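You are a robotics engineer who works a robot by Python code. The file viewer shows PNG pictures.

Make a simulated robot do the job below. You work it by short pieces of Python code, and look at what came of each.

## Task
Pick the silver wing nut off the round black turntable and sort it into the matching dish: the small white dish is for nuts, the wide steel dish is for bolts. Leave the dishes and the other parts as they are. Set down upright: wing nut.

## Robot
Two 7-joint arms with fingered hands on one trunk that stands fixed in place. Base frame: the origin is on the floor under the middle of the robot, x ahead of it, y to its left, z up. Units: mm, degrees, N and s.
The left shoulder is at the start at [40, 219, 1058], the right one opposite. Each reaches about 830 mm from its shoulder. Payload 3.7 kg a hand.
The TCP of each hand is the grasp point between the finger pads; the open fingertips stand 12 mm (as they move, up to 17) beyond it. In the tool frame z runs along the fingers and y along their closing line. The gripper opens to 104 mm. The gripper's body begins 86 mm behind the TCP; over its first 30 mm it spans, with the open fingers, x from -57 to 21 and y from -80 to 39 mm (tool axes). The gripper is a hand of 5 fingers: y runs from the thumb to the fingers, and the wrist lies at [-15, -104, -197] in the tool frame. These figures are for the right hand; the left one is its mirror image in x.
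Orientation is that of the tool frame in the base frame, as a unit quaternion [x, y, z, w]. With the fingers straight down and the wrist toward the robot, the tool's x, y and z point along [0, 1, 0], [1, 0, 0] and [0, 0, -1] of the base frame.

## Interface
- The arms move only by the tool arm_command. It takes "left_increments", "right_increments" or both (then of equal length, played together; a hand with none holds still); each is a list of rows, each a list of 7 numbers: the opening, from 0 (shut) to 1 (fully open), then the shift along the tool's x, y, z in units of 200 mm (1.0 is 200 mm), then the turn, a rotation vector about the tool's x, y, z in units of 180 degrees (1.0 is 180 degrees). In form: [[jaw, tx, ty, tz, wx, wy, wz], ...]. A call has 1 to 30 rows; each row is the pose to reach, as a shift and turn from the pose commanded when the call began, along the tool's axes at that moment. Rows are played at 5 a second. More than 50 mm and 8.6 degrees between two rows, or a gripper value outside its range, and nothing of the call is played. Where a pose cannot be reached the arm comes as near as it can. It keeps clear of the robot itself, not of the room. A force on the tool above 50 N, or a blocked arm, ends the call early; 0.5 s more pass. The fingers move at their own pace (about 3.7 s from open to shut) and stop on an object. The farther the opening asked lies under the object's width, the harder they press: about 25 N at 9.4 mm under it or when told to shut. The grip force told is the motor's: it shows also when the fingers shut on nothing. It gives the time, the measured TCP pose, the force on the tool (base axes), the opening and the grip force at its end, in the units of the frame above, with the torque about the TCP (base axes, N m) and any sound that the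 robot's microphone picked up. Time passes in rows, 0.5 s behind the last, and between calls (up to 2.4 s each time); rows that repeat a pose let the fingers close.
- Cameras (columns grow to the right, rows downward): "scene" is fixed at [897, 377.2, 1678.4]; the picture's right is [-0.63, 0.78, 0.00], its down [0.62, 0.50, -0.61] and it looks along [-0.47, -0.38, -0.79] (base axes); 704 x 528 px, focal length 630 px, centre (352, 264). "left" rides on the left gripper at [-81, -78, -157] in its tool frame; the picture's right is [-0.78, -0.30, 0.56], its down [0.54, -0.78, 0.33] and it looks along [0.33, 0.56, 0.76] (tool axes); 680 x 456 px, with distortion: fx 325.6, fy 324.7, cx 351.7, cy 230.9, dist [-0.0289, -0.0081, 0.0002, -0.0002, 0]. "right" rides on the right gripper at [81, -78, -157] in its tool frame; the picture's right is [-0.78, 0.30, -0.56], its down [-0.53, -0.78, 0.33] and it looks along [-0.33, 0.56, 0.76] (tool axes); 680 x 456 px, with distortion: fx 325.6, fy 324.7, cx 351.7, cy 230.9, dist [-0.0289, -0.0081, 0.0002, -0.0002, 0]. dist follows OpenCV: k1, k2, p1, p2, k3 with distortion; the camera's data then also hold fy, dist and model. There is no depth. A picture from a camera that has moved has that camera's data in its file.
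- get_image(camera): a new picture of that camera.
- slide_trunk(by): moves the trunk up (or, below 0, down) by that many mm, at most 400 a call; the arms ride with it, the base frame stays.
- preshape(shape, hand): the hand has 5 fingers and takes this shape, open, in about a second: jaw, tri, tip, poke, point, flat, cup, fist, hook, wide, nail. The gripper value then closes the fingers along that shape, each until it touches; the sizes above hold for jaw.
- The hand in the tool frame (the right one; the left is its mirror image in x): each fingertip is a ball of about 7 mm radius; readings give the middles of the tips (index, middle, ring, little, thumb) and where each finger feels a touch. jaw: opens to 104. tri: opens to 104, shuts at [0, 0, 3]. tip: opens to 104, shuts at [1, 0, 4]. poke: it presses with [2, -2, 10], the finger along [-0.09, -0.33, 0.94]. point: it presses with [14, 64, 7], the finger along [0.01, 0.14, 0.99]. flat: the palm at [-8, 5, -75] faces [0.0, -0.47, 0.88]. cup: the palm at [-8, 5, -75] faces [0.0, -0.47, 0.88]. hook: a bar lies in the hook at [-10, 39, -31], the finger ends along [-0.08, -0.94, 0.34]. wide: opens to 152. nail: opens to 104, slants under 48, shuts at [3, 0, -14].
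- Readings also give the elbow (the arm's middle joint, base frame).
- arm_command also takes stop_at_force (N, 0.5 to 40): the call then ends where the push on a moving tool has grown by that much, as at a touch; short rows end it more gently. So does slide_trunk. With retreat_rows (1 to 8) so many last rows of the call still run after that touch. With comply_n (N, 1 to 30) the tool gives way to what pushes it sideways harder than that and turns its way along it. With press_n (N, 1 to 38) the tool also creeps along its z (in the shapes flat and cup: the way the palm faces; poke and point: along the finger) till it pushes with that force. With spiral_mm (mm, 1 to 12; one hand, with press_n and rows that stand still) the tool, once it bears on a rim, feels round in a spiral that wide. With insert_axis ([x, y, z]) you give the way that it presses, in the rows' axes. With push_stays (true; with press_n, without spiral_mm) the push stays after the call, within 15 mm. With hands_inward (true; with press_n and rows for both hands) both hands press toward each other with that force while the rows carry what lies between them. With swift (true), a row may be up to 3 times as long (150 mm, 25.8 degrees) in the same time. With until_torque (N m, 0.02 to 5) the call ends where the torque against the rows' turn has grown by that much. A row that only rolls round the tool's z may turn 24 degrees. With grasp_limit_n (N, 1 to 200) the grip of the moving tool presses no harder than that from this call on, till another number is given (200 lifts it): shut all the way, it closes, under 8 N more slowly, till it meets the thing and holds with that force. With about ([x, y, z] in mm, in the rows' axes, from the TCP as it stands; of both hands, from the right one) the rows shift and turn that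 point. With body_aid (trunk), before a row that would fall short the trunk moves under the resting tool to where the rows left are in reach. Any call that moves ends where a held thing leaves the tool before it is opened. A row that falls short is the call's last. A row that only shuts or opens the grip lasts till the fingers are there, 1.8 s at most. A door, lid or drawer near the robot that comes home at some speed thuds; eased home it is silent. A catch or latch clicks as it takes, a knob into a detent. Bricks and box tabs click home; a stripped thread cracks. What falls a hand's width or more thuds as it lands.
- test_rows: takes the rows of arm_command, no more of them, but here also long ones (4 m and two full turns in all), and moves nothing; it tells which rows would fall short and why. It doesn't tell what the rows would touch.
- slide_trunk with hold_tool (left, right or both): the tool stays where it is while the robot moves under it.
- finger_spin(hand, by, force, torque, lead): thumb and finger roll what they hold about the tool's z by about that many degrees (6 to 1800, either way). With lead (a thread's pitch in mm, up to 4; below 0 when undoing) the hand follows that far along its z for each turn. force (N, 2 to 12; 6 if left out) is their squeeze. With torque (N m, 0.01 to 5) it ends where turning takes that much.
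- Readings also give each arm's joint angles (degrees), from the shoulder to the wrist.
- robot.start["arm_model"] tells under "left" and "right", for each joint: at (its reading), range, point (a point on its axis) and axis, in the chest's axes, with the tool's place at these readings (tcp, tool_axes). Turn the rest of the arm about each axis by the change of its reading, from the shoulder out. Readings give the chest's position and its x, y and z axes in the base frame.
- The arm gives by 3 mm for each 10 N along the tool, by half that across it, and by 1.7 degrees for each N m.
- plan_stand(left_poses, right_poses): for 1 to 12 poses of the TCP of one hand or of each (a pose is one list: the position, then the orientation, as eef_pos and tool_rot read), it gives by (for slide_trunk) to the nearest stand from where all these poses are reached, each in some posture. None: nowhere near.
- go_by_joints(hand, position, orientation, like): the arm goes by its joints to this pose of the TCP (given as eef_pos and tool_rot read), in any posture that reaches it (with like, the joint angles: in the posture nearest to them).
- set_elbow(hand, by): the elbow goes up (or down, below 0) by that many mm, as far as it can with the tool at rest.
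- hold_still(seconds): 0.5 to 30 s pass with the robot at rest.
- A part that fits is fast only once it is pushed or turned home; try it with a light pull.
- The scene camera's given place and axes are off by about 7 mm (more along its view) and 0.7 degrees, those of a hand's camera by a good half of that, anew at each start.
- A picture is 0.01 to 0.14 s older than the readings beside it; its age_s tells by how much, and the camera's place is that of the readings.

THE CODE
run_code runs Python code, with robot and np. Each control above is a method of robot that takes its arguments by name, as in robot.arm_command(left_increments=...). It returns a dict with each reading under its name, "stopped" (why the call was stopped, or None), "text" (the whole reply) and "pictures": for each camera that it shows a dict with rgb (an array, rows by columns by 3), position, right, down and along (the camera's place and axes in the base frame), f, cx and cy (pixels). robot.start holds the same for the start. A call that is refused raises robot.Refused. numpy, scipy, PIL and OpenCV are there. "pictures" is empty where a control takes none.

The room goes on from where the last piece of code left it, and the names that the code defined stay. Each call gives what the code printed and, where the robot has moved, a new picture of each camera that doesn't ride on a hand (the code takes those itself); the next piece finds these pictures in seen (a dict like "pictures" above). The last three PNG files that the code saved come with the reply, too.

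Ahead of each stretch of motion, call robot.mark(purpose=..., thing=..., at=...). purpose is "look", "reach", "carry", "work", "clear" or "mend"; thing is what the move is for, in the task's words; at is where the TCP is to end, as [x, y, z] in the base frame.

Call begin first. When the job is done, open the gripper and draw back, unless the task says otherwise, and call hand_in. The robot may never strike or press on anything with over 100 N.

Request:
begin()

```text
The code runs in /workdir/runs/start0.
clock: 0.0
left_eef_pos: [436.8, 318.1, 1132.9]
left_tool_rot: [0.706, 0.708, -0.002, 0.0]
left_force: [0.1, 0.2, -0.3]
left_moment: [-0.02, 0.06, 0.02]
left_grip_width: 103.7
left_gripper_force: 0.1
left_shape: jaw
left_fingertips: [[-6.3, 58.7, 3.3], [11.8, 59.0, 4.0], [28.1, 59.9, -0.6], [42.7, 56.8, -18.9], [0.5, -58.6, 1.9]]
left_joint angles: [-7.4, 126.9, 34.9, 102.2, 112.9, -70.6, 32.4]
left_elbow: [84.1, 466.1, 1253.5]
right_eef_pos: [352.9, -74.5, 1186.3]
right_tool_rot: [0.707, 0.707, 0.0, -0.001]
right_force: [-0.8, 0.0, -0.6]
right_moment: [0.01, 0.0, 0.02]
right_grip_width: 103.9
right_gripper_force: 0.0
right_shape: jaw
right_fingertips: [[5.5, 58.1, 2.7], [-10.4, 59.1, 5.0], [-28.6, 58.3, -0.4], [-42.9, 57.4, -18.8], [-0.1, -58.8, 1.7]]
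right_joint angles: [141.9, 30.5, -82.9, 103.8, -73.7, 100.9, -104.3]
right_elbow: [212.9, -362.0, 1281.0]
trunk travel left (down, up): [-295.0, 177.0]
chest position: [0.6, 1.4, 1056.9]
chest axes: [[1.0, 0.0, -0.0005], [0.0, 1.0, -0.001], [0.0005, 0.001, 1.0]]
at 0 s; pictures: scene
```

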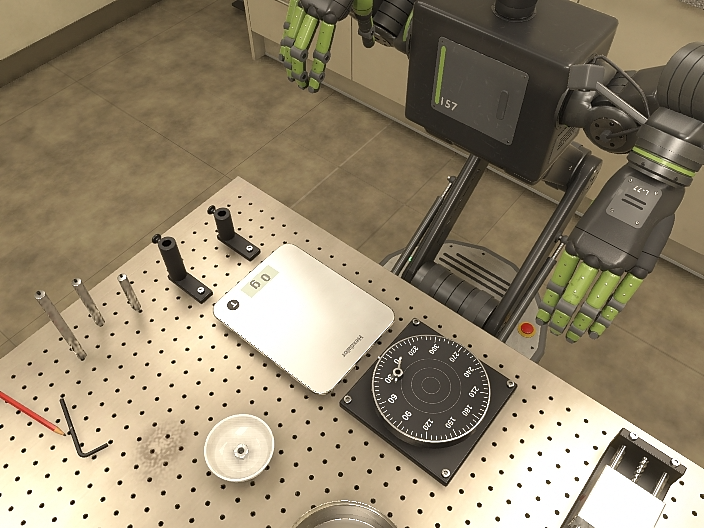

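```python
from PIL import Image
import cv2, time
print(robot.start.keys())
print({k:v for k,v in robot.start.items() if k not in('pictures','text')})
def pic(c):
    r=robot.get_image(camera=c)
    return r['pictures'][c], r
P={}
for c in ['scene','left','right']:
    P[c],r=pic(c)
    print(c,{k:v for k,v in P[c].items() if k!='rgb'}, r['text'])
def crop(p,box,s,name):
    im=Image.fromarray(p['rgb']).crop(box)
    im=im.resize((im.width*s,im.height*s),Image.BICUBIC); im.save(name)
crop(P['scene'],(330,305,530,495),5,'a.png')
crop(P['left'],(0,0,680,456),2,'b.png')
crop(P['right'],(0,0,680,456),2,'c.png')
```

```text
dict_keys(['stopped', 'text', 'clock', 'left_eef_pos', 'left_tool_rot', 'left_force', 'left_moment', 'left_grip_width', 'left_gripper_force', 'left_shape', 'left_fingertips', 'left_joint angles', 'left_elbow', 'right_eef_pos', 'right_tool_rot', 'right_force', 'right_moment', 'right_grip_width', 'right_gripper_force', 'right_shape', 'right_fingertips', 'right_joint angles', 'right_elbow', 'trunk travel left (down, up)', 'chest position', 'chest axes', 'pictures', 'arm_model'])
{'stopped': None, 'clock': 0.0, 'left_eef_pos': [436.8, 318.1, 1132.9], 'left_tool_rot': [0.706, 0.708, -0.002, 0.0], 'left_force': [0.1, 0.2, -0.3], 'left_moment': [-0.02, 0.06, 0.02], 'left_grip_width': 103.7, 'left_gripper_force': 0.1, 'left_shape': 'jaw', 'left_fingertips': [[-6.3, 58.7, 3.3], [11.8, 59.0, 4.0], [28.1, 59.9, -0.6], [42.7, 56.8, -18.9], [0.5, -58.6, 1.9]], 'left_joint angles': [-7.4, 126.9, 34.9, 102.2, 112.9, -70.6, 32.4], 'left_elbow': [84.1, 466.1, 1253.5], 'right_eef_pos': [352.9, -74.5, 1186.3], 'right_tool_rot': [0.707, 0.707, 0.0, -0.001], 'right_force': [-0.8, 0.0, -0.6], 'right_moment': [0.01, 0.0, 0.02], 'right_grip_width': 103.9, 'right_gripper_force': 0.0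, 'right_shape': 'jaw', 'right_fingertips': [[5.5, 58.1, 2.7], [-10.4, 59.1, 5.0], [-28.6, 58.3, -0.4], [-42.9, 57.4, -18.8], [-0.1, -58.8, 1.7]], 'right_joint angles': [141.9, 30.5, -82.9, 103.8, -73.7, 100.9, -104.3], 'right_elbow': [212.9, -362.0, 1281.0], 'trunk travel left (down, up)': [-295.0, 177.0], 'chest position': [0.6, 1.4, 1056.9], 'chest axes': [[1.0, 0.0, -0.0005], [0.0, 1.0, -0.001], [0.0005, 0.001, 1.0]], 'arm_model': {'left': {'at': [-7.37, 126.94, 34.88, 102.21, 112.91, -70.59, 32.44], 'range': [[-66.0, 170.0], [-23.0, 147.0], [-147.0, 147.0], [2.0, 144.0], [-164.0, 164.0], [-115.0, 115.0], [-172.0, 172.0]], 'point': [[39.5, 149.6, 0.8], [39.5, 218.1, 0.8], [46.8, 294.1, 57.6], [81.2, 464.6, 197.1], [164.8, 431.4, 230.3], [331.2, 330.9, 272.9], [364.4, 330.9, 229.0]], 'axis': [[0.0, -1.0, -0.001], [0.9918, 0.0001, -0.1277], [-0.0768, -0.7987, -0.5968], [0.4834, 0.4937, -0.7229], [-0.8361, 0.5051, -0.2142], [-0.4271, -0.8443, -0.3237], [-0.6025, -0.0012, 0.7981]], 'slides': [False, False, False, False, False, False, False], 'tcp': [435.9, 316.1, 75.8], 'tool_axes': [[-0.0011, 1.0, 0.0006], [1.0, 0.0011, 0.0009], [0.0009, 0.0006, -1.0]]}, 'right': {'at': [141.95, 30.54, -82.92, 103.85, -73.72, 100.87, -104.31], 'range': [[-66.0, 170.0], [-23.0, 147.0], [-147.0, 147.0], [2.0, 144.0], [-164.0, 164.0], [-115.0, 115.0], [-172.0, 172.0]], 'point': [[39.5, -151.6, 0.5], [39.5, -220.2, 0.4], [89.9, -268.6, 64.9], [212.0, -364.5, 224.9], [230.9, -281.1, 268.3], [246.9, -91.7, 327.6], [280.0, -91.7, 283.7]], 'axis': [[0.0, -1.0, -0.001], [0.7878, 0.0006, -0.6159], [0.5305, -0.5088, 0.678], [-0.8203, -0.1066, 0.5618], [0.0804, 0.9512, 0.2979], [-0.7735, 0.248, -0.5833], [0.6023, 0.0008, -0.7983]], 'slides': [False, False, False, False, False, False, False], 'tcp':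 [351.4, -76.5, 130.4], 'tool_axes': [[0.0002, 1.0, 0.0012], [1.0, -0.0002, 0.0006], [0.0006, 0.0012, -1.0]]}}}
scene {'position': array([ 897. ,  377.2, 1678.4]), 'right': array([-0.6308,  0.776 ,  0.    ]), 'down': array([ 0.6154,  0.5003, -0.6091]), 'along': array([-0.4726, -0.3842, -0.7931]), 'f': 629.7, 'cx': 352.0, 'cy': 264.0, 'age_s': 0.045} taken
left {'position': array([ 359.6,  236. , 1289. ]), 'right': array([-0.2943, -0.7784, -0.5544]), 'down': array([-0.7785,  0.5318, -0.3334]), 'along': array([ 0.5543,  0.3335, -0.7625]), 'f': 325.6, 'cx': 351.7, 'cy': 230.9, 'fy': 324.7, 'dist': array([-0.0289, -0.0081,  0.0002, -0.0002,  0.    ]), 'model': 'radial', 'age_s': 0.033} taken
right {'position': array([ 275.6,    8. , 1344.7]), 'right': array([ 0.2965, -0.7755,  0.5573]), 'down': array([-0.777 , -0.5352, -0.3315]), 'along': array([ 0.5554, -0.3348, -0.7612]), 'f': 325.6, 'cx': 351.7, 'cy': 230.9, 'fy': 324.7, 'dist': array([-0.0289, -0.0081,  0.0002, -0.0002,  0.    ]), 'model': 'radial', 'age_s': 0.041} taken
at 0 s; pictures: a.png, b.png, c.png
```

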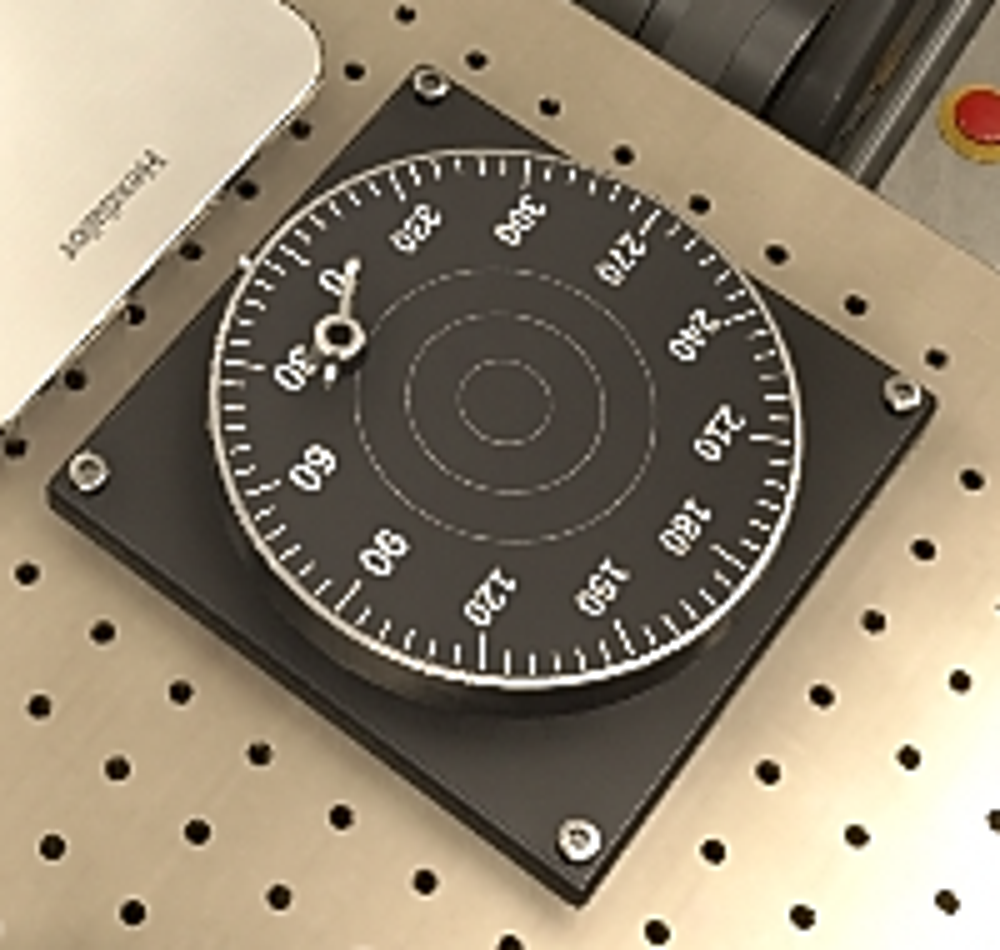

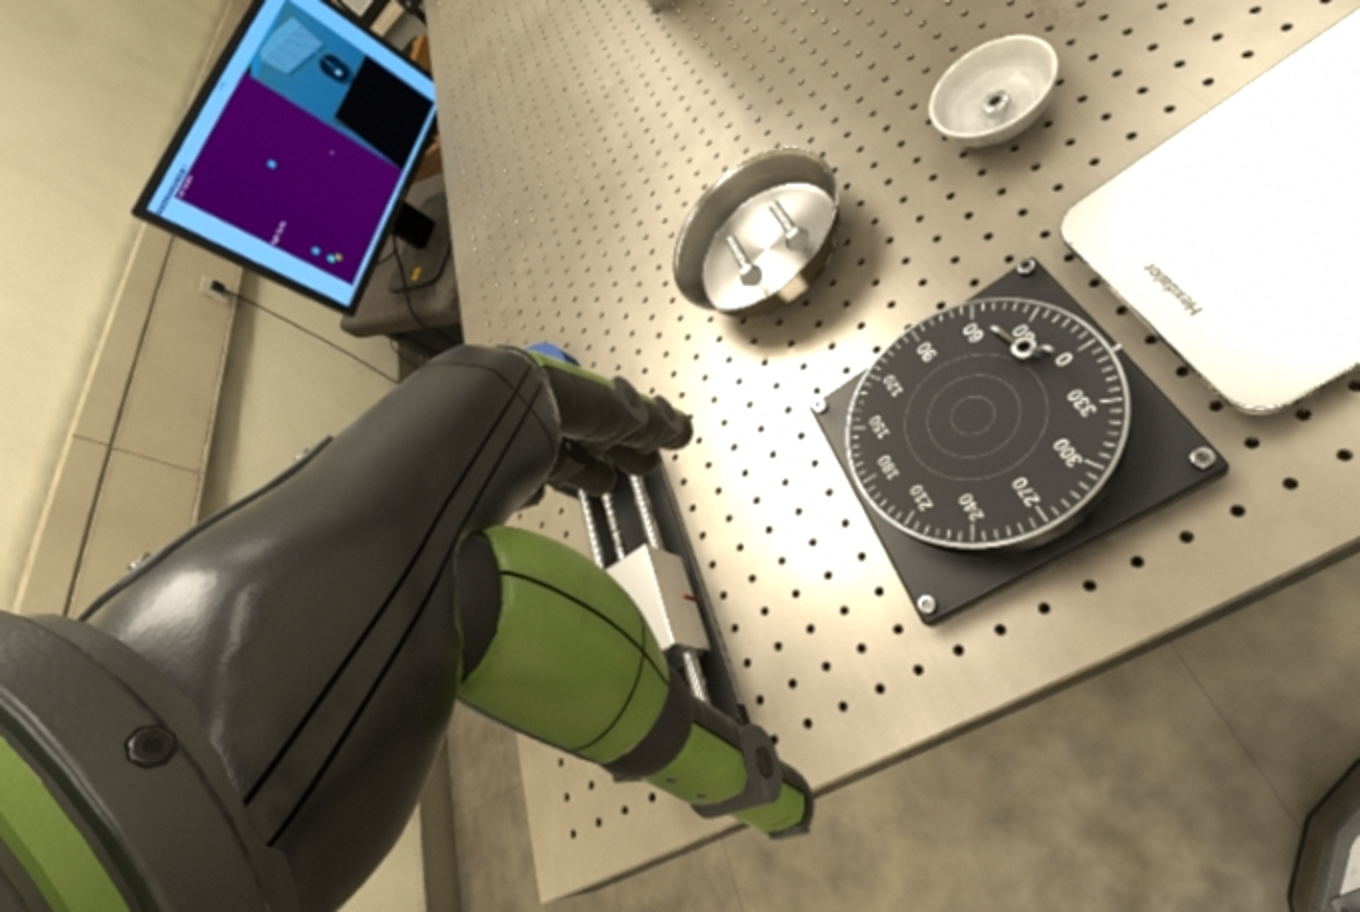

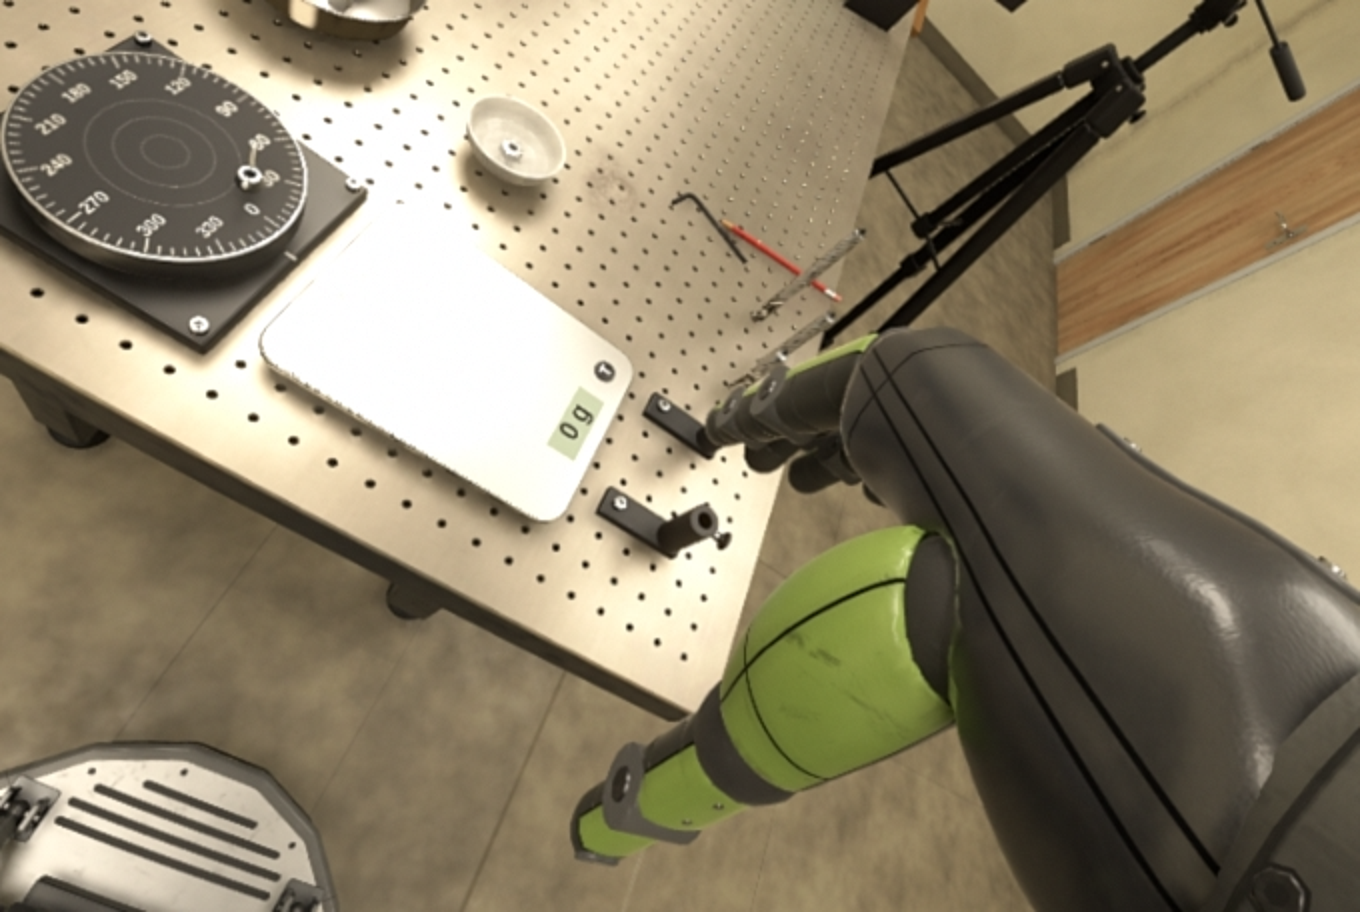

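```python
def avg(c,n=6):
    ps=[pic(c)[0] for i in range(n)]
    p=dict(ps[-1]); p['rgb']=np.mean([q['rgb'].astype(float) for q in ps],0).round().astype(np.uint8); return p
for c in P: P[c]=avg(c)
def crop(p,box,s,name=None):
    im=Image.fromarray(p['rgb']).crop(box)
    im=im.resize((im.width*s,im.height*s),Image.LANCZOS)
    if name: im.save(name)
    return im
crop(P['scene'],(330,305,530,495),6,'a.png')
crop(P['left'],(395,115,625,325),5,'b.png')
crop(P['right'],(0,0,200,190),6,'c.png')
```

```text
at 0 s; pictures: a.png, b.png, c.png
```

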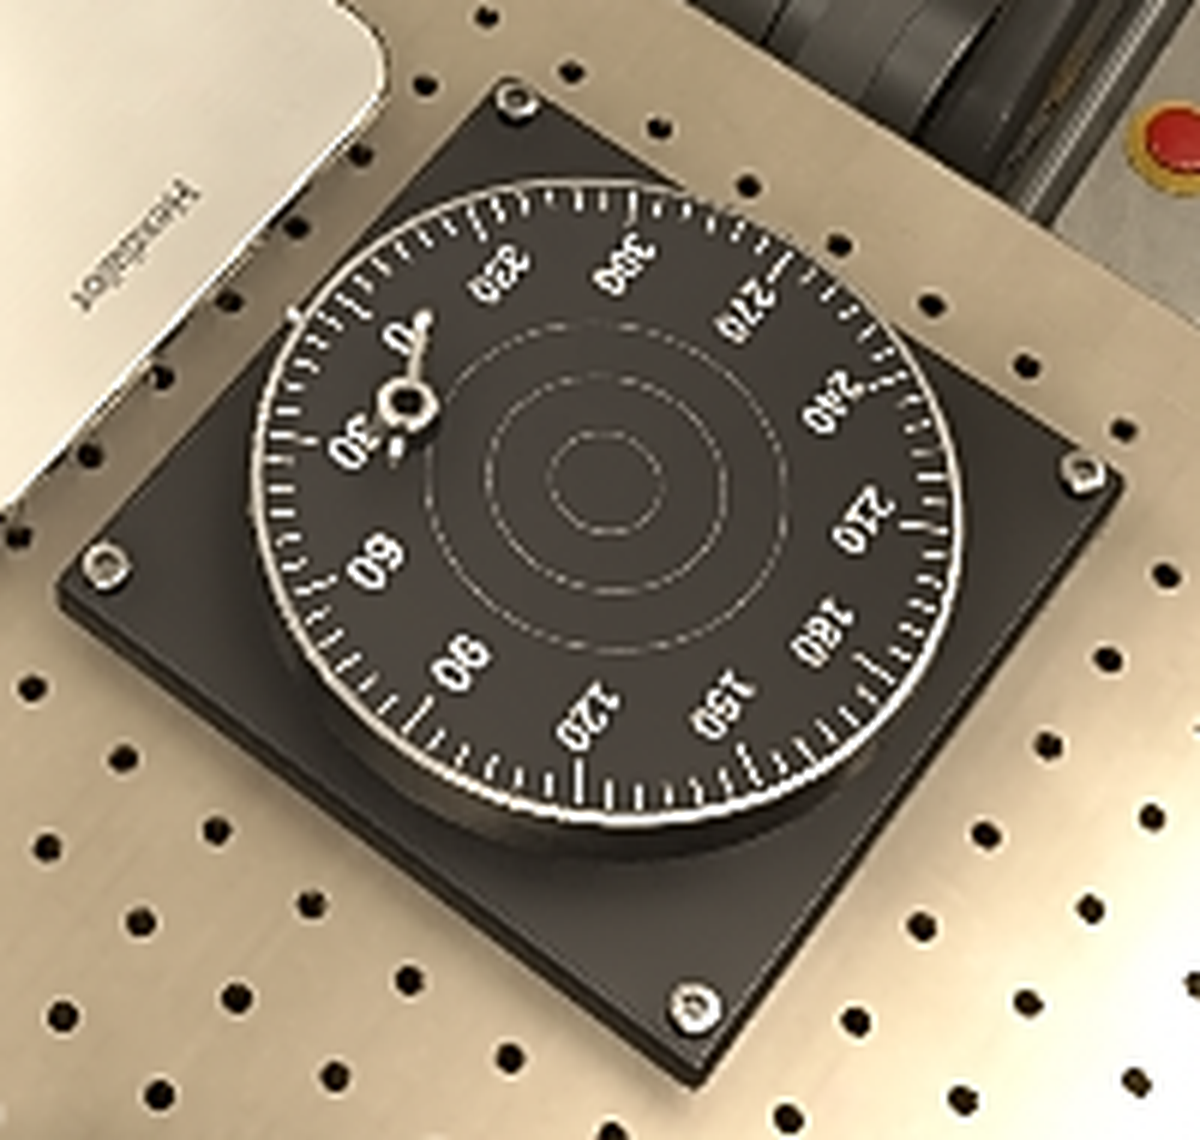

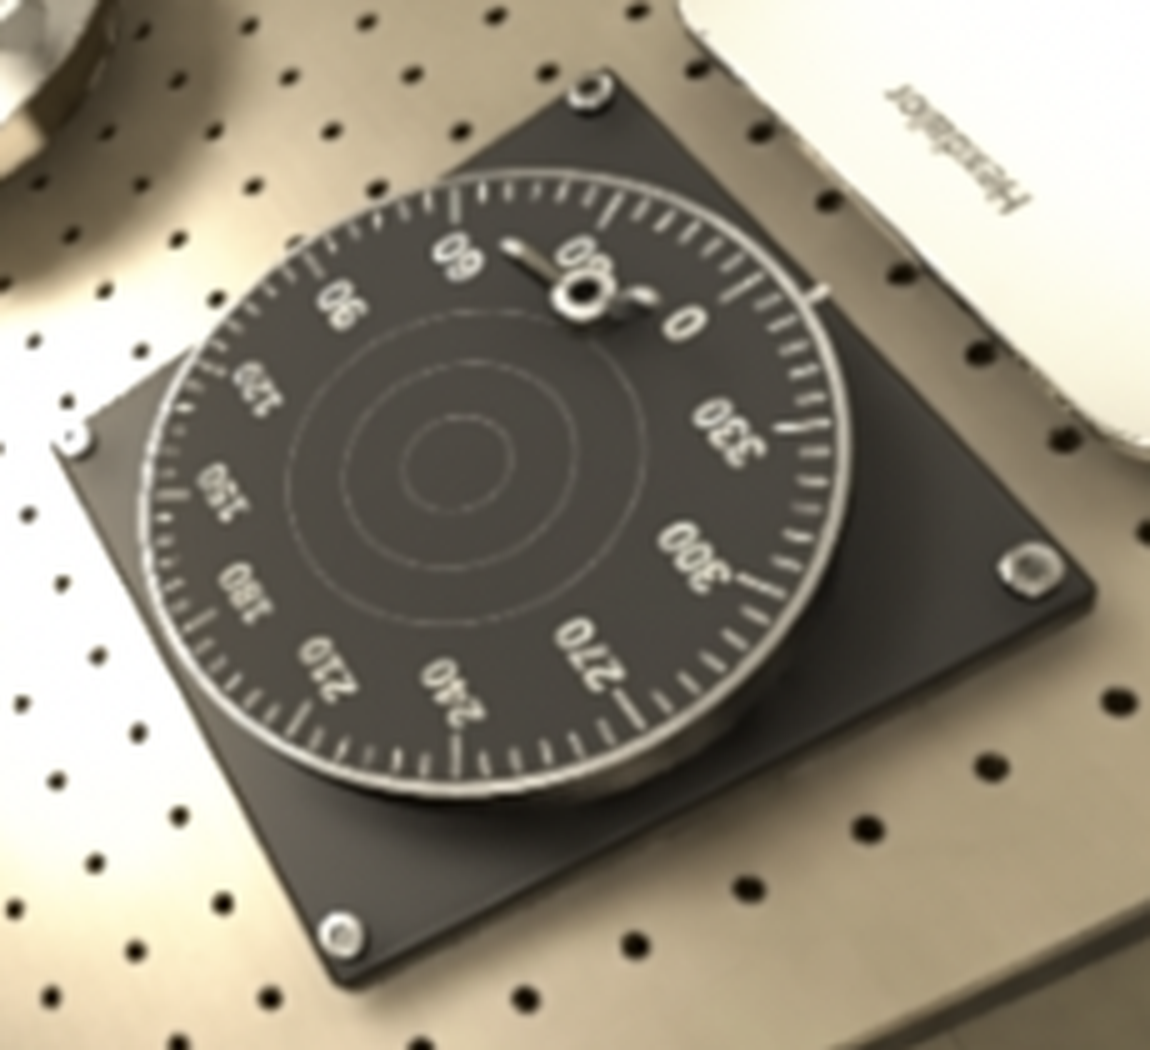

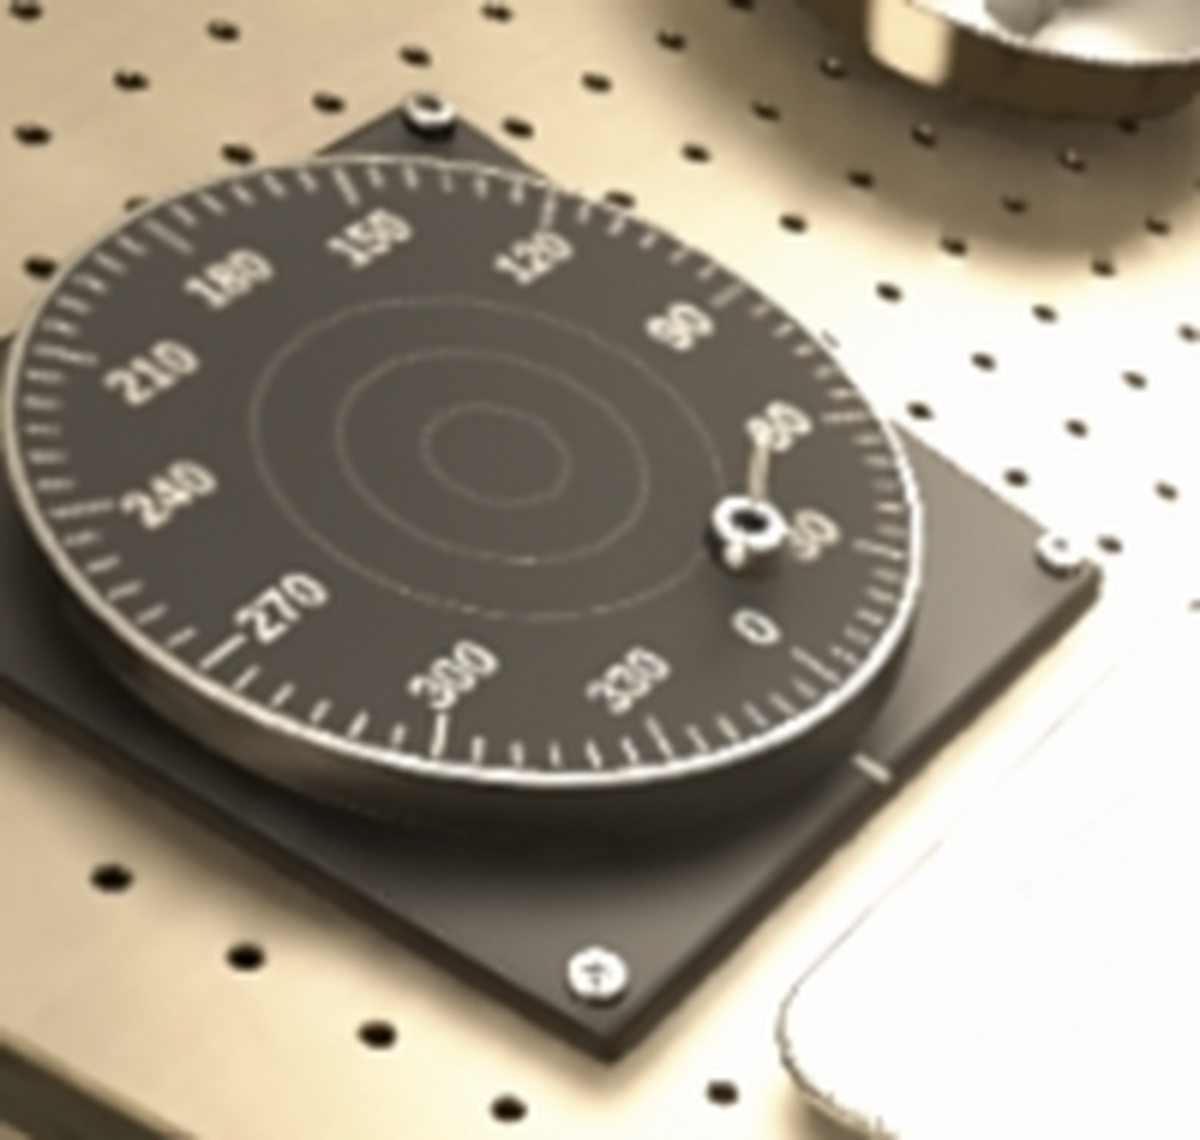

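```python
from scipy.spatial.transform import Rotation as Rot
from scipy.optimize import least_squares
def Rc(p):
    M=np.array([p['right'],p['down'],p['along']],float); u,s,vt=np.linalg.svd(M); return u@vt
def ray(p,uv):
    K=np.array([[p['f'],0,p['cx']],[0,p.get('fy',p['f']),p['cy']],[0,0,1.]])
    n=cv2.undistortPoints(np.array([[uv]],float),K,np.array(p.get('dist',np.zeros(5)),float))[0,0]
    d=Rc(p).T@np.array([n[0],n[1],1]); return np.array(p['position'],float),d/np.linalg.norm(d)
def proj(p,X):
    X=np.atleast_2d(X); c=(X-p['position'])@Rc(p).T
    x=c[:,0]/c[:,2]; y=c[:,1]/c[:,2]; k=p.get('dist',np.zeros(5)); r2=x*x+y*y
    g=1+k[0]*r2+k[1]*r2**2+k[4]*r2**3
    xd=x*g+2*k[2]*x*y+k[3]*(r2+2*x*x); yd=y*g+k[2]*(r2+2*y*y)+2*k[3]*x*y
    return np.squeeze(np.c_[p['f']*xd+p['cx'],p.get('fy',p['f'])*yd+p['cy']])
def tri(obs):
    A=np.zeros((3,3));b=np.zeros(3)
    for p,uv in obs:
        o,d=ray(p,uv); M=np.eye(3)-np.outer(d,d); A+=M; b+=M@o
    X=np.linalg.solve(A,b); return X,[np.round(proj(p,X)-uv,1) for p,uv in obs]
def onz(p,uv,z):
    o,d=ray(p,uv); return o+d*(z-o[2])/d[2]
S=lambda x,y:np.array([330+x/6,305+y/6]); L=lambda x,y:np.array([395+x/5,115+y/5]); Rr=lambda x,y:np.array([x/6,y/6])
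pts={'s1':(S(516,97),L(1031,566),Rr(597,972)),'s2':(S(104,564),L(590,89),Rr(1060,547)),'s3':(S(694,1006),L(69,436),Rr(429,108)),
's4':(S(1083,469),L(341,934),None),'cen':(S(606,482),L(458,464),Rr(496,455)),'nut':(S(408,402),L(583,291),Rr(749,521)),
'wA':(S(424,318),L(644,295),Rr(735,553)),'wB':(S(396,450),L(511,245),Rr(762,437))}
for k,v in pts.items():
    print(k,tri([(P[c],uv) for c,uv in zip(['scene','left','right'],v) if uv is not None]))
crop(P['scene'],(190,400,290,500),10,'a.png')
crop(P['left'],(450,0,550,90),10,'b.png')
crop(P['right'],(215,30,305,110),10,'c.png')
```

```text
s1 (array([462.51684493, 150.16291044, 920.03859395]), [array([ 5. , -0.2]), array([-1.4, -0.1]), array([7.4, 1.5])])
s2 (array([616.68685166, 150.42377061, 918.48680939]), [array([5.3, 0.5]), array([-1.9, -0.8]), array([5.2, 2.6])])
s3 (array([615.70870399, 303.74614376, 918.86167153]), [array([ 5.7, -0.2]), array([-1. , -0.3]), array([6.3, 3. ])])
s4 (array([463.20088388, 300.19354953, 914.65956128]), [array([1.8, 0.5]), array([ 1.5, -1.5])])
cen (array([538.77801708, 226.85272214, 935.88198833]), [array([ 5.3, -0.5]), array([-1.9, -0.4]), array([7.2, 3.1])])
nut (array([554.64809998, 184.83875417, 944.13104759]), [array([5.3, 0. ]), array([-1.6, -0.5]), array([6.4, 2.7])])
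wA (array([540.37977136, 177.76381993, 953.31829655]), [array([ 5.2, -0. ]), array([-1.5, -0.2]), array([6.8, 2.4])])
wB (array([569.0426163 , 191.80695393, 952.36837815]), [array([ 5.5, -0.1]), array([-1.7,  0. ]), array([7. , 2.7])])
at 0 s; pictures: a.png, b.png, c.png
```

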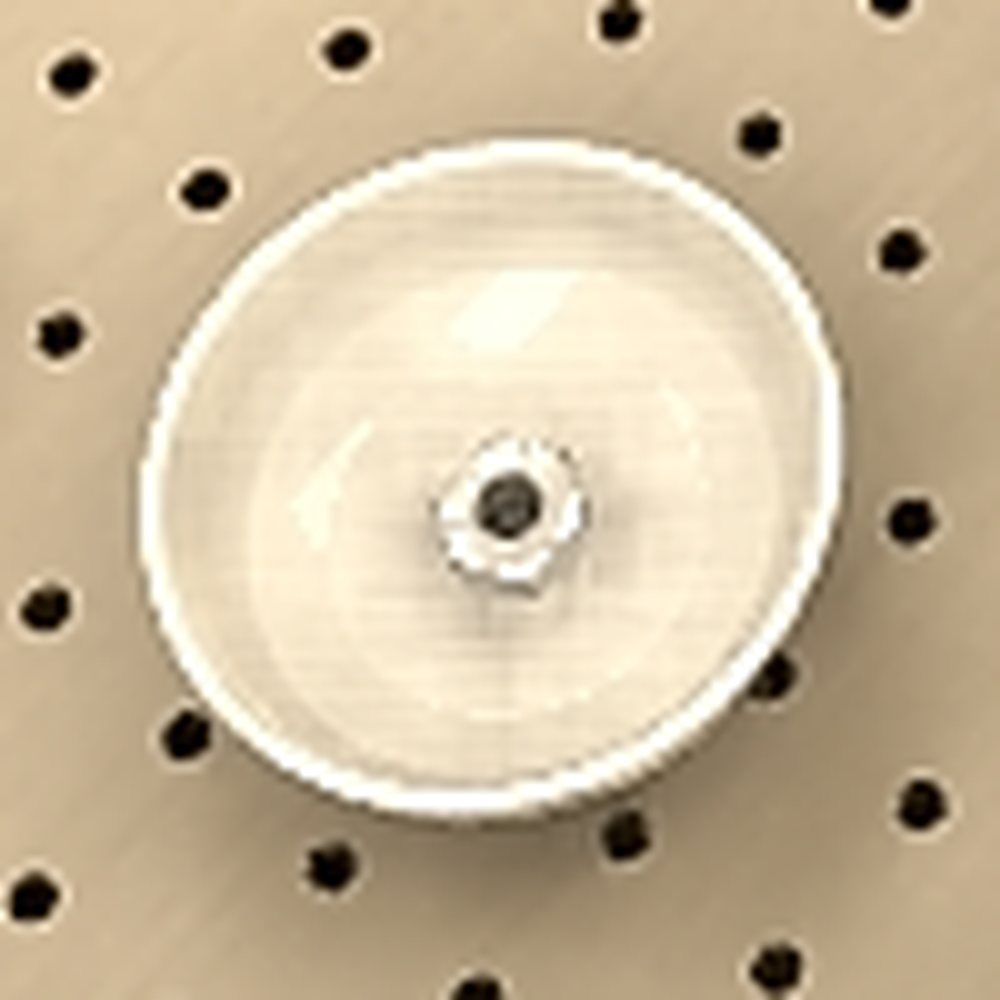

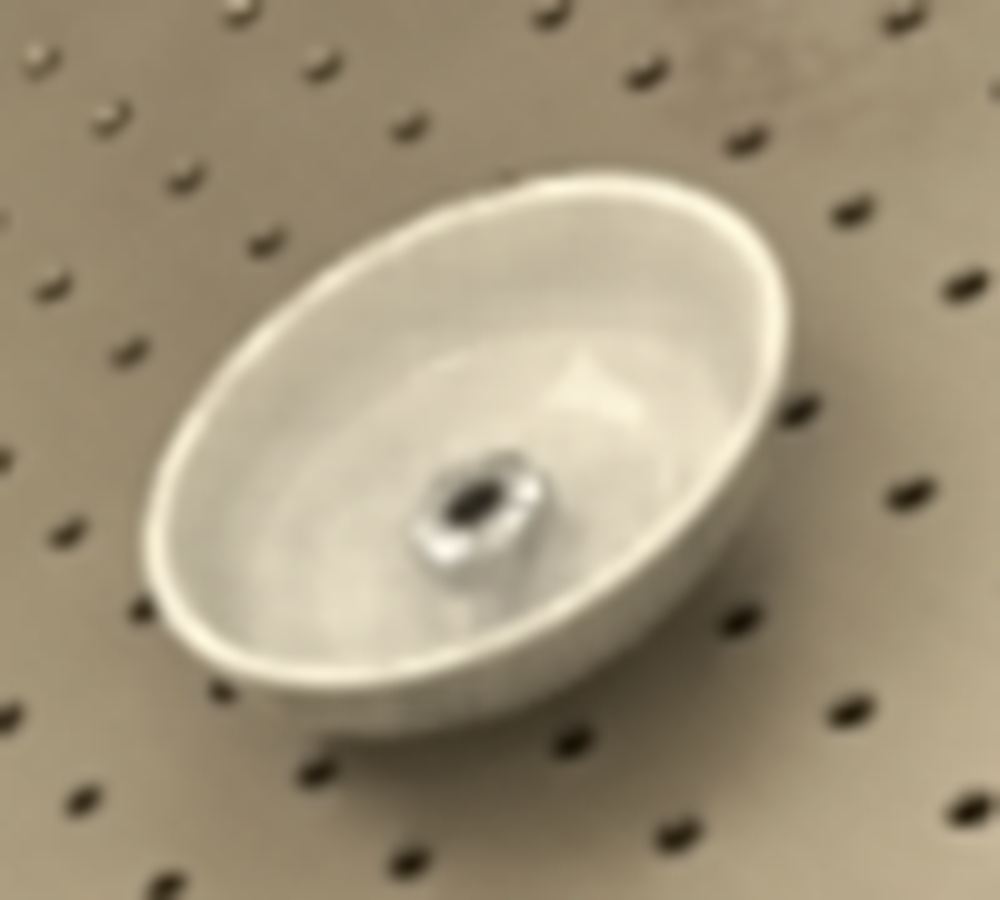

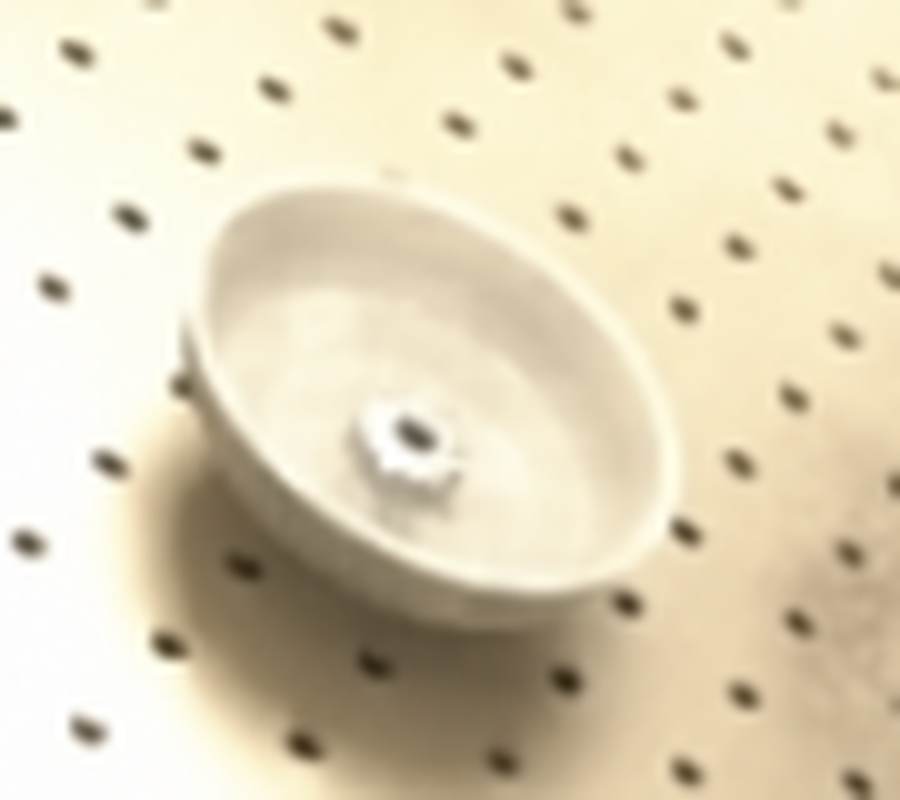

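```python
from scipy import ndimage as ndi
def holes(p,amin=3,amax=200):
    g=p['rgb'].astype(float).mean(2)
    bg=cv2.medianBlur(g.astype(np.uint8),21).astype(float)
    m=(g<0.62*bg)&(bg>110)
    lab,n=ndi.label(m); out=[]
    for i,sl in enumerate(ndi.find_objects(lab)):
        a=(lab[sl]==i+1).sum(); h=sl[0].stop-sl[0].start; w=sl[1].stop-sl[1].start
        if a<amin or a>amax or max(h,w)>2.3*min(h,w) or a<0.5*h*w: continue
        y0,y1,x0,x1=sl[0].start-2,sl[0].stop+2,sl[1].start-2,sl[1].stop+2
        if y0<0 or x0<0 or y1>g.shape[0] or x1>g.shape[1]: continue
        pa=g[y0:y1,x0:x1]; b=np.r_[pa[0],pa[-1],pa[:,0],pa[:,-1]]
        if b.min()<0.7*np.median(b): continue
        wgt=np.clip(np.median(b)*0.9-pa,0,None); yy,xx=np.mgrid[y0:y1,x0:x1]
        out.append([(wgt*xx).sum()/wgt.sum()+.5,(wgt*yy).sum()/wgt.sum()+.5])
    return np.array(out)
H={c:holes(P[c]) for c in P}
print({c:len(H[c]) for c in H})
# hole near s1 corner along near edge
for c,uvs in [('scene',[S(571,72),S(659,128),S(748,186),S(839,245),S(932,305),S(1027,366),S(1123,429)]),('left',[L(1119,702),L(991,767),L(868,829),L(749,889),L(635,945),L(525,999)]),('right',[Rr(509,1109),Rr(377,1034),Rr(245,957),Rr(111,878)])]:
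    print(c,[np.round(onz(P[c],uv,906)[:2],1) for uv in uvs])
print(tri([(P['scene'],np.array([190+50.9,400+50.4])),(P['left'],np.array([450+47.6,50.4])),(P['right'],np.array([215+41.5,30+43.5]))]))
```

```text
{'scene': 264, 'left': 157, 'right': 165}
scene [array([445. , 146.7]), array([444.7, 172.2]), array([444.8, 197.7]), array([444.8, 223.1]), array([444.7, 248.5]), array([444.6, 273.8]), array([444.7, 299. ])]
left [array([434.8, 150.4]), array([434.8, 175.4]), array([434.8, 200.4]), array([434.6, 225.6]), array([434.6, 250.5]), array([434.6, 275.7])]
right [array([431.3, 154.7]), array([431.1, 180.2]), array([431.1, 205.5]), array([431. , 230.8])]
(array([753.76962207,  90.03074612, 914.46736352]), [array([4.7, 1.2]), array([-1.8, -1.3]), array([3. , 2.4])])
at 0 s; pictures: none, as the robot has not moved
```

```python
def adj(p,d):
    q=dict(p); q['position']=np.array(p['position'])+d[:3]
    M=Rc(p)@Rot.from_rotvec(np.radians(d[3:6])).as_matrix().T
    q['right'],q['down'],q['along']=M; return q
def assign(p,h,seed_uv,z=906,pitch=25):
    X=np.array([onz(p,u,z)[:2] for u in h]); x0=onz(p,seed_uv,z)[:2]
    G=(X-x0)/pitch
    for rad in [4,7,10,14,18,24]:
        I=np.round(G); ok=(np.linalg.norm(G,axis=1)<rad)&(np.abs(G-I).max(1)<0.2)&(I[:,0]>=0)
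        if rad==4:
            A,_=cv2.estimateAffinePartial2D(X[ok],I[ok],ransacReprojThreshold=0.1); G=X@A[:,:2].T+A[:,2]
        else:
            Hm,_=cv2.findHomography(X[ok],I[ok],cv2.RANSAC,0.08); G=cv2.perspectiveTransform(X[None],Hm)[0]
    I=np.round(G); ok=(np.abs(G-I).max(1)<0.07)&(I[:,0]>=0)&(np.linalg.norm(G,axis=1)<22)
    return I[ok],h[ok]
seed={'scene':S(571,72),'left':L(1119,702),'right':Rr(509,1109)}
AS={c:assign(P[c],H[c],seed[c]) for c in P}
print({c:len(AS[c][0]) for c in P})
cams=['scene','left','right']
def gridpts(g,I):
    a=np.radians(g[3]); R2=np.array([[np.cos(a),-np.sin(a)],[np.sin(a),np.cos(a)]])
    return np.c_[(I*g[4])@R2.T+g[:2],np.full(len(I),g[2])]
def res(x):
    g=x[:5]; r=[[(g[4]-25)/0.01]]
    for i,c in enumerate(cams):
        d=x[5+6*i:11+6*i]; s=1 if c=='scene' else .55
        r.append(((proj(adj(P[c],d),gridpts(g,AS[c][0]))-AS[c][1])/0.3).ravel())
        r.append(d[:3]/(5*s)); r.append(d[3:]/(0.5*s))
    return np.concatenate(r)
o=least_squares(res,np.r_[436,150,906,0,25,np.zeros(18)],loss='soft_l1')
np.set_printoptions(precision=2,suppress=True)
print(o.x[:5]); print(o.x[5:].reshape(3,6)); print(np.sqrt(np.diag(np.linalg.inv(o.jac.T@o.jac)))[:5])
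G0=o.x[:5]
Q={c:adj(P[c],o.x[5+6*i:11+6*i]) for i,c in enumerate(cams)}
for c in cams: print(c,np.std(proj(Q[c],gridpts(G0,AS[c][0]))-AS[c][1],0))
pts['hex']=(np.array([190+50.9,400+50.4]),np.array([450+47.6,50.4]),np.array([215+41.5,30+43.5]))
for k,v in pts.items():
    print(k,tri([(Q[c],uv) for c,uv in zip(cams,v) if uv is not None]))
```

```text
Traceback (most recent call last):
  File "code5", line 18, in <module>
    AS={c:assign(P[c],H[c],seed[c]) for c in P}
          ~~~~~~^^^^^^^^^^^^^^^^^^^
  File "code5", line 14, in assign
    Hm,_=cv2.findHomography(X[ok],I[ok],cv2.RANSAC,0.08); G=cv2.perspectiveTransform(X[None],Hm)[0]
                                                            ~~~~~~~~~~~~~~~~~~~~~~~~^^^^^^^^^^^^
cv2.error: OpenCV(4.12.0) /io/opencv/modules/core/src/matmul.dispatch.cpp:550: error: (-215:Assertion failed) scn + 1 == m.cols in function 'perspectiveTransform'
at 0 s; pictures: none, as the robot has not moved
```

```python
def assign(p,h,seed_uv,z=906,pitch=25.2):
    X=np.array([onz(p,u,z)[:2] for u in h]); x0=onz(p,seed_uv,z)[:2]
    G=(X-x0)/pitch
    for rad in [7,10,12,14,18,24]:
        I=np.round(G); ok=(np.linalg.norm(G,axis=1)<rad)&(np.abs(G-I).max(1)<0.22)&(I[:,0]>=0)
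        if rad<=10:
            A,_=cv2.estimateAffinePartial2D(X[ok],I[ok],ransacReprojThreshold=0.15); G=X@A[:,:2].T+A[:,2]
        else:
            Hm,_=cv2.findHomography(X[ok],I[ok],cv2.RANSAC,0.08); G=cv2.perspectiveTransform(X[None],Hm)[0]
    I=np.round(G); ok=(np.abs(G-I).max(1)<0.07)&(I[:,0]>=0)&(np.linalg.norm(G,axis=1)<22)
    return I[ok],h[ok]
AS={c:assign(P[c],H[c],seed[c]) for c in P}
print({c:len(AS[c][0]) for c in P})
cams=['scene','left','right']
def gridpts(g,I):
    a=np.radians(g[3]); R2=np.array([[np.cos(a),-np.sin(a)],[np.sin(a),np.cos(a)]])
    return np.c_[(I*g[4])@R2.T+g[:2],np.full(len(I),g[2])]
def res(x):
    g=x[:5]; r=[[(g[4]-25)/0.01]]
    for i,c in enumerate(cams):
        d=x[5+6*i:11+6*i]; s=1 if c=='scene' else .55
        r.append(((proj(adj(P[c],d),gridpts(g,AS[c][0]))-AS[c][1])/0.3).ravel())
        r.append(d[:3]/(5*s)); r.append(d[3:]/(0.5*s))
    return np.concatenate(r)
o=least_squares(res,np.r_[436,150,906,0,25,np.zeros(18)])
np.set_printoptions(precision=2,suppress=True)
print(o.x[:5]); print(o.x[5:].reshape(3,6)); print(np.sqrt(np.diag(np.linalg.inv(o.jac.T@o.jac)))[:5])
G0=o.x[:5]
Q={c:adj(P[c],o.x[5+6*i:11+6*i]) for i,c in enumerate(cams)}
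for c in cams: print(c,np.std(proj(Q[c],gridpts(G0,AS[c][0]))-AS[c][1],0))
pts['hex']=(np.array([190+50.9,400+50.4]),np.array([450+47.6,50.4]),np.array([215+41.5,30+43.5]))
for k,v in pts.items():
    print(k,tri([(Q[c],uv) for c,uv in zip(cams,v) if uv is not None]))
```

```text
{'scene': 245, 'left': 153, 'right': 149}
[435.37 152.97 911.51  -0.14  25.  ]
[[-17.69   1.88  -5.5   -0.07  -0.14  -0.19]
 [ -1.08   0.82   4.68   0.3   -0.34  -0.3 ]
 [  6.43  -1.39  -3.02   0.34  -0.02  -0.11]]
[1.82 1.82 1.83 0.17 0.01]
scene [0.12 0.08]
left [0.19 0.19]
right [0.17 0.17]
s1 (array([460.49, 152.83, 931.31]), [array([0.1, 0.1]), array([0.3, 0. ]), array([ 0.1, -0.1])])
s2 (array([610.38, 152.49, 930.93]), [array([0.3, 0.1]), array([-0.1, -0.1]), array([0.3, 0.2])])
s3 (array([610.94, 302.58, 931.16]), [array([0.1, 0.2]), array([0.6, 0.2]), array([ 0. , -0.6])])
s4 (array([460.92, 302.74, 931.14]), [array([-0., -0.]), array([-0.,  0.])])
cen (array([535.42, 227.58, 947.02]), [array([ 0. , -0.1]), array([-0.2,  0. ]), array([0.1, 0.2])])
nut (array([550.41, 186.29, 955.33]), [array([0., 0.]), array([ 0.1, -0. ]), array([-0. , -0.1])])
wA (array([536.44, 179.38, 964.18]), [array([-0.1,  0. ]), array([0.2, 0.3]), array([ 0.1, -0.3])])
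wB (array([564.46, 193.02, 963.43]), [array([ 0. , -0.1]), array([0.1, 0.6]), array([ 0.6, -0.3])])
hex (array([742.95,  93.13, 927.59]), [array([0.1, 0. ]), array([-0.1, -0.2]), array([-0. ,  0.1])])
at 0 s; pictures: none, as the robot has not moved
```

```python
S2=lambda x,y:np.array([190+x/10,400+y/10]);L2=lambda x,y:np.array([450+x/10,y/10]);R2=lambda x,y:np.array([215+x/10,30+y/10])
rim={'scene':[S2(*a) for a in [(530,150),(833,430),(450,802),(150,500),(270,245),(740,230),(740,675),(220,705)]],
'left':[L2(*a) for a in [(600,184),(777,320),(153,540),(330,677),(300,300),(600,580),(440,220),(720,460)]],
'right':[R2(*a) for a in [(330,178),(672,460),(530,587),(198,290),(300,470),(540,260)]]}
def rs(x):
    return np.concatenate([[np.linalg.norm(onz(Q[c],u,x[2])[:2]-x[:2])-x[3] for u in rim[c]] for c in cams])
o=least_squares(rs,[743,93,940,40]); print(o.x,o.fun); DISH=o.x
# floor boundary
fl={'scene':[S2(*a) for a in [(248,540),(530,268),(780,490),(330,350),(700,315)]],'left':[L2(*a) for a in [(580,332),(420,372),(300,460)]],'right':[R2(*a) for a in [(320,288),(490,345),(600,450)]]}
def rs2(x):
    return np.concatenate([[np.linalg.norm(onz(Q[c],u,x[0])[:2]-DISH[:2])-x[1] for u in fl[c]] for c in cams])
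o=least_squares(rs2,[920,30]); print(o.x,o.fun)
for u in [S2(320,520),S2(500,722),S2(695,430),S2(370,425)]:
    for z in (916,920): print(z,onz(Q['scene'],u,z)[:2]-DISH[:2],end=' ')
    print()
ims=[]
for c in cams:
    u=proj(Q[c],[550.4,186.3,956]).round().astype(int)
    ims.append(np.array(crop(P[c],(u[0]-22,u[1]-22,u[0]+22,u[1]+22),12)))
Image.fromarray(np.hstack(ims)).save('a.png')
a=np.array(crop(P['scene'],(195,405,285,495),10)).astype(float).mean(2)
Image.fromarray(np.clip((a-180)*255/75,0,255).astype(np.uint8)).save('b.png')
a=np.array(crop(P['left'],(450,0,550,90),10)).astype(float).mean(2)
Image.fromarray(np.clip((a-150)*255/90,0,255).astype(np.uint8)).save('c.png')
```

```text
[743.54  93.04 940.99  40.33] [-0.03  0.69 -0.15  0.07  0.69  0.19  0.58  0.19  0.24  0.05  0.18  0.67
  0.05 -0.04 -0.15 -0.74 -0.27 -0.1   0.65 -0.19 -1.66 -0.91]
[925.2   32.55] [-1.01 -0.91  0.4  -0.36  0.49 -1.69 -0.76  0.28 -0.64  0.    4.2 ]
916 [ 13.4  -21.19] 920 [ 14.05 -19.57] 
916 [17.25 13.93] 920 [17.88 15.37] 
916 [-23.91   6.82] 920 [-23.06   8.29] 
916 [  1.02 -25.15] 920 [  1.73 -23.5 ]
at 0 s; pictures: a.png, b.png, c.png
```

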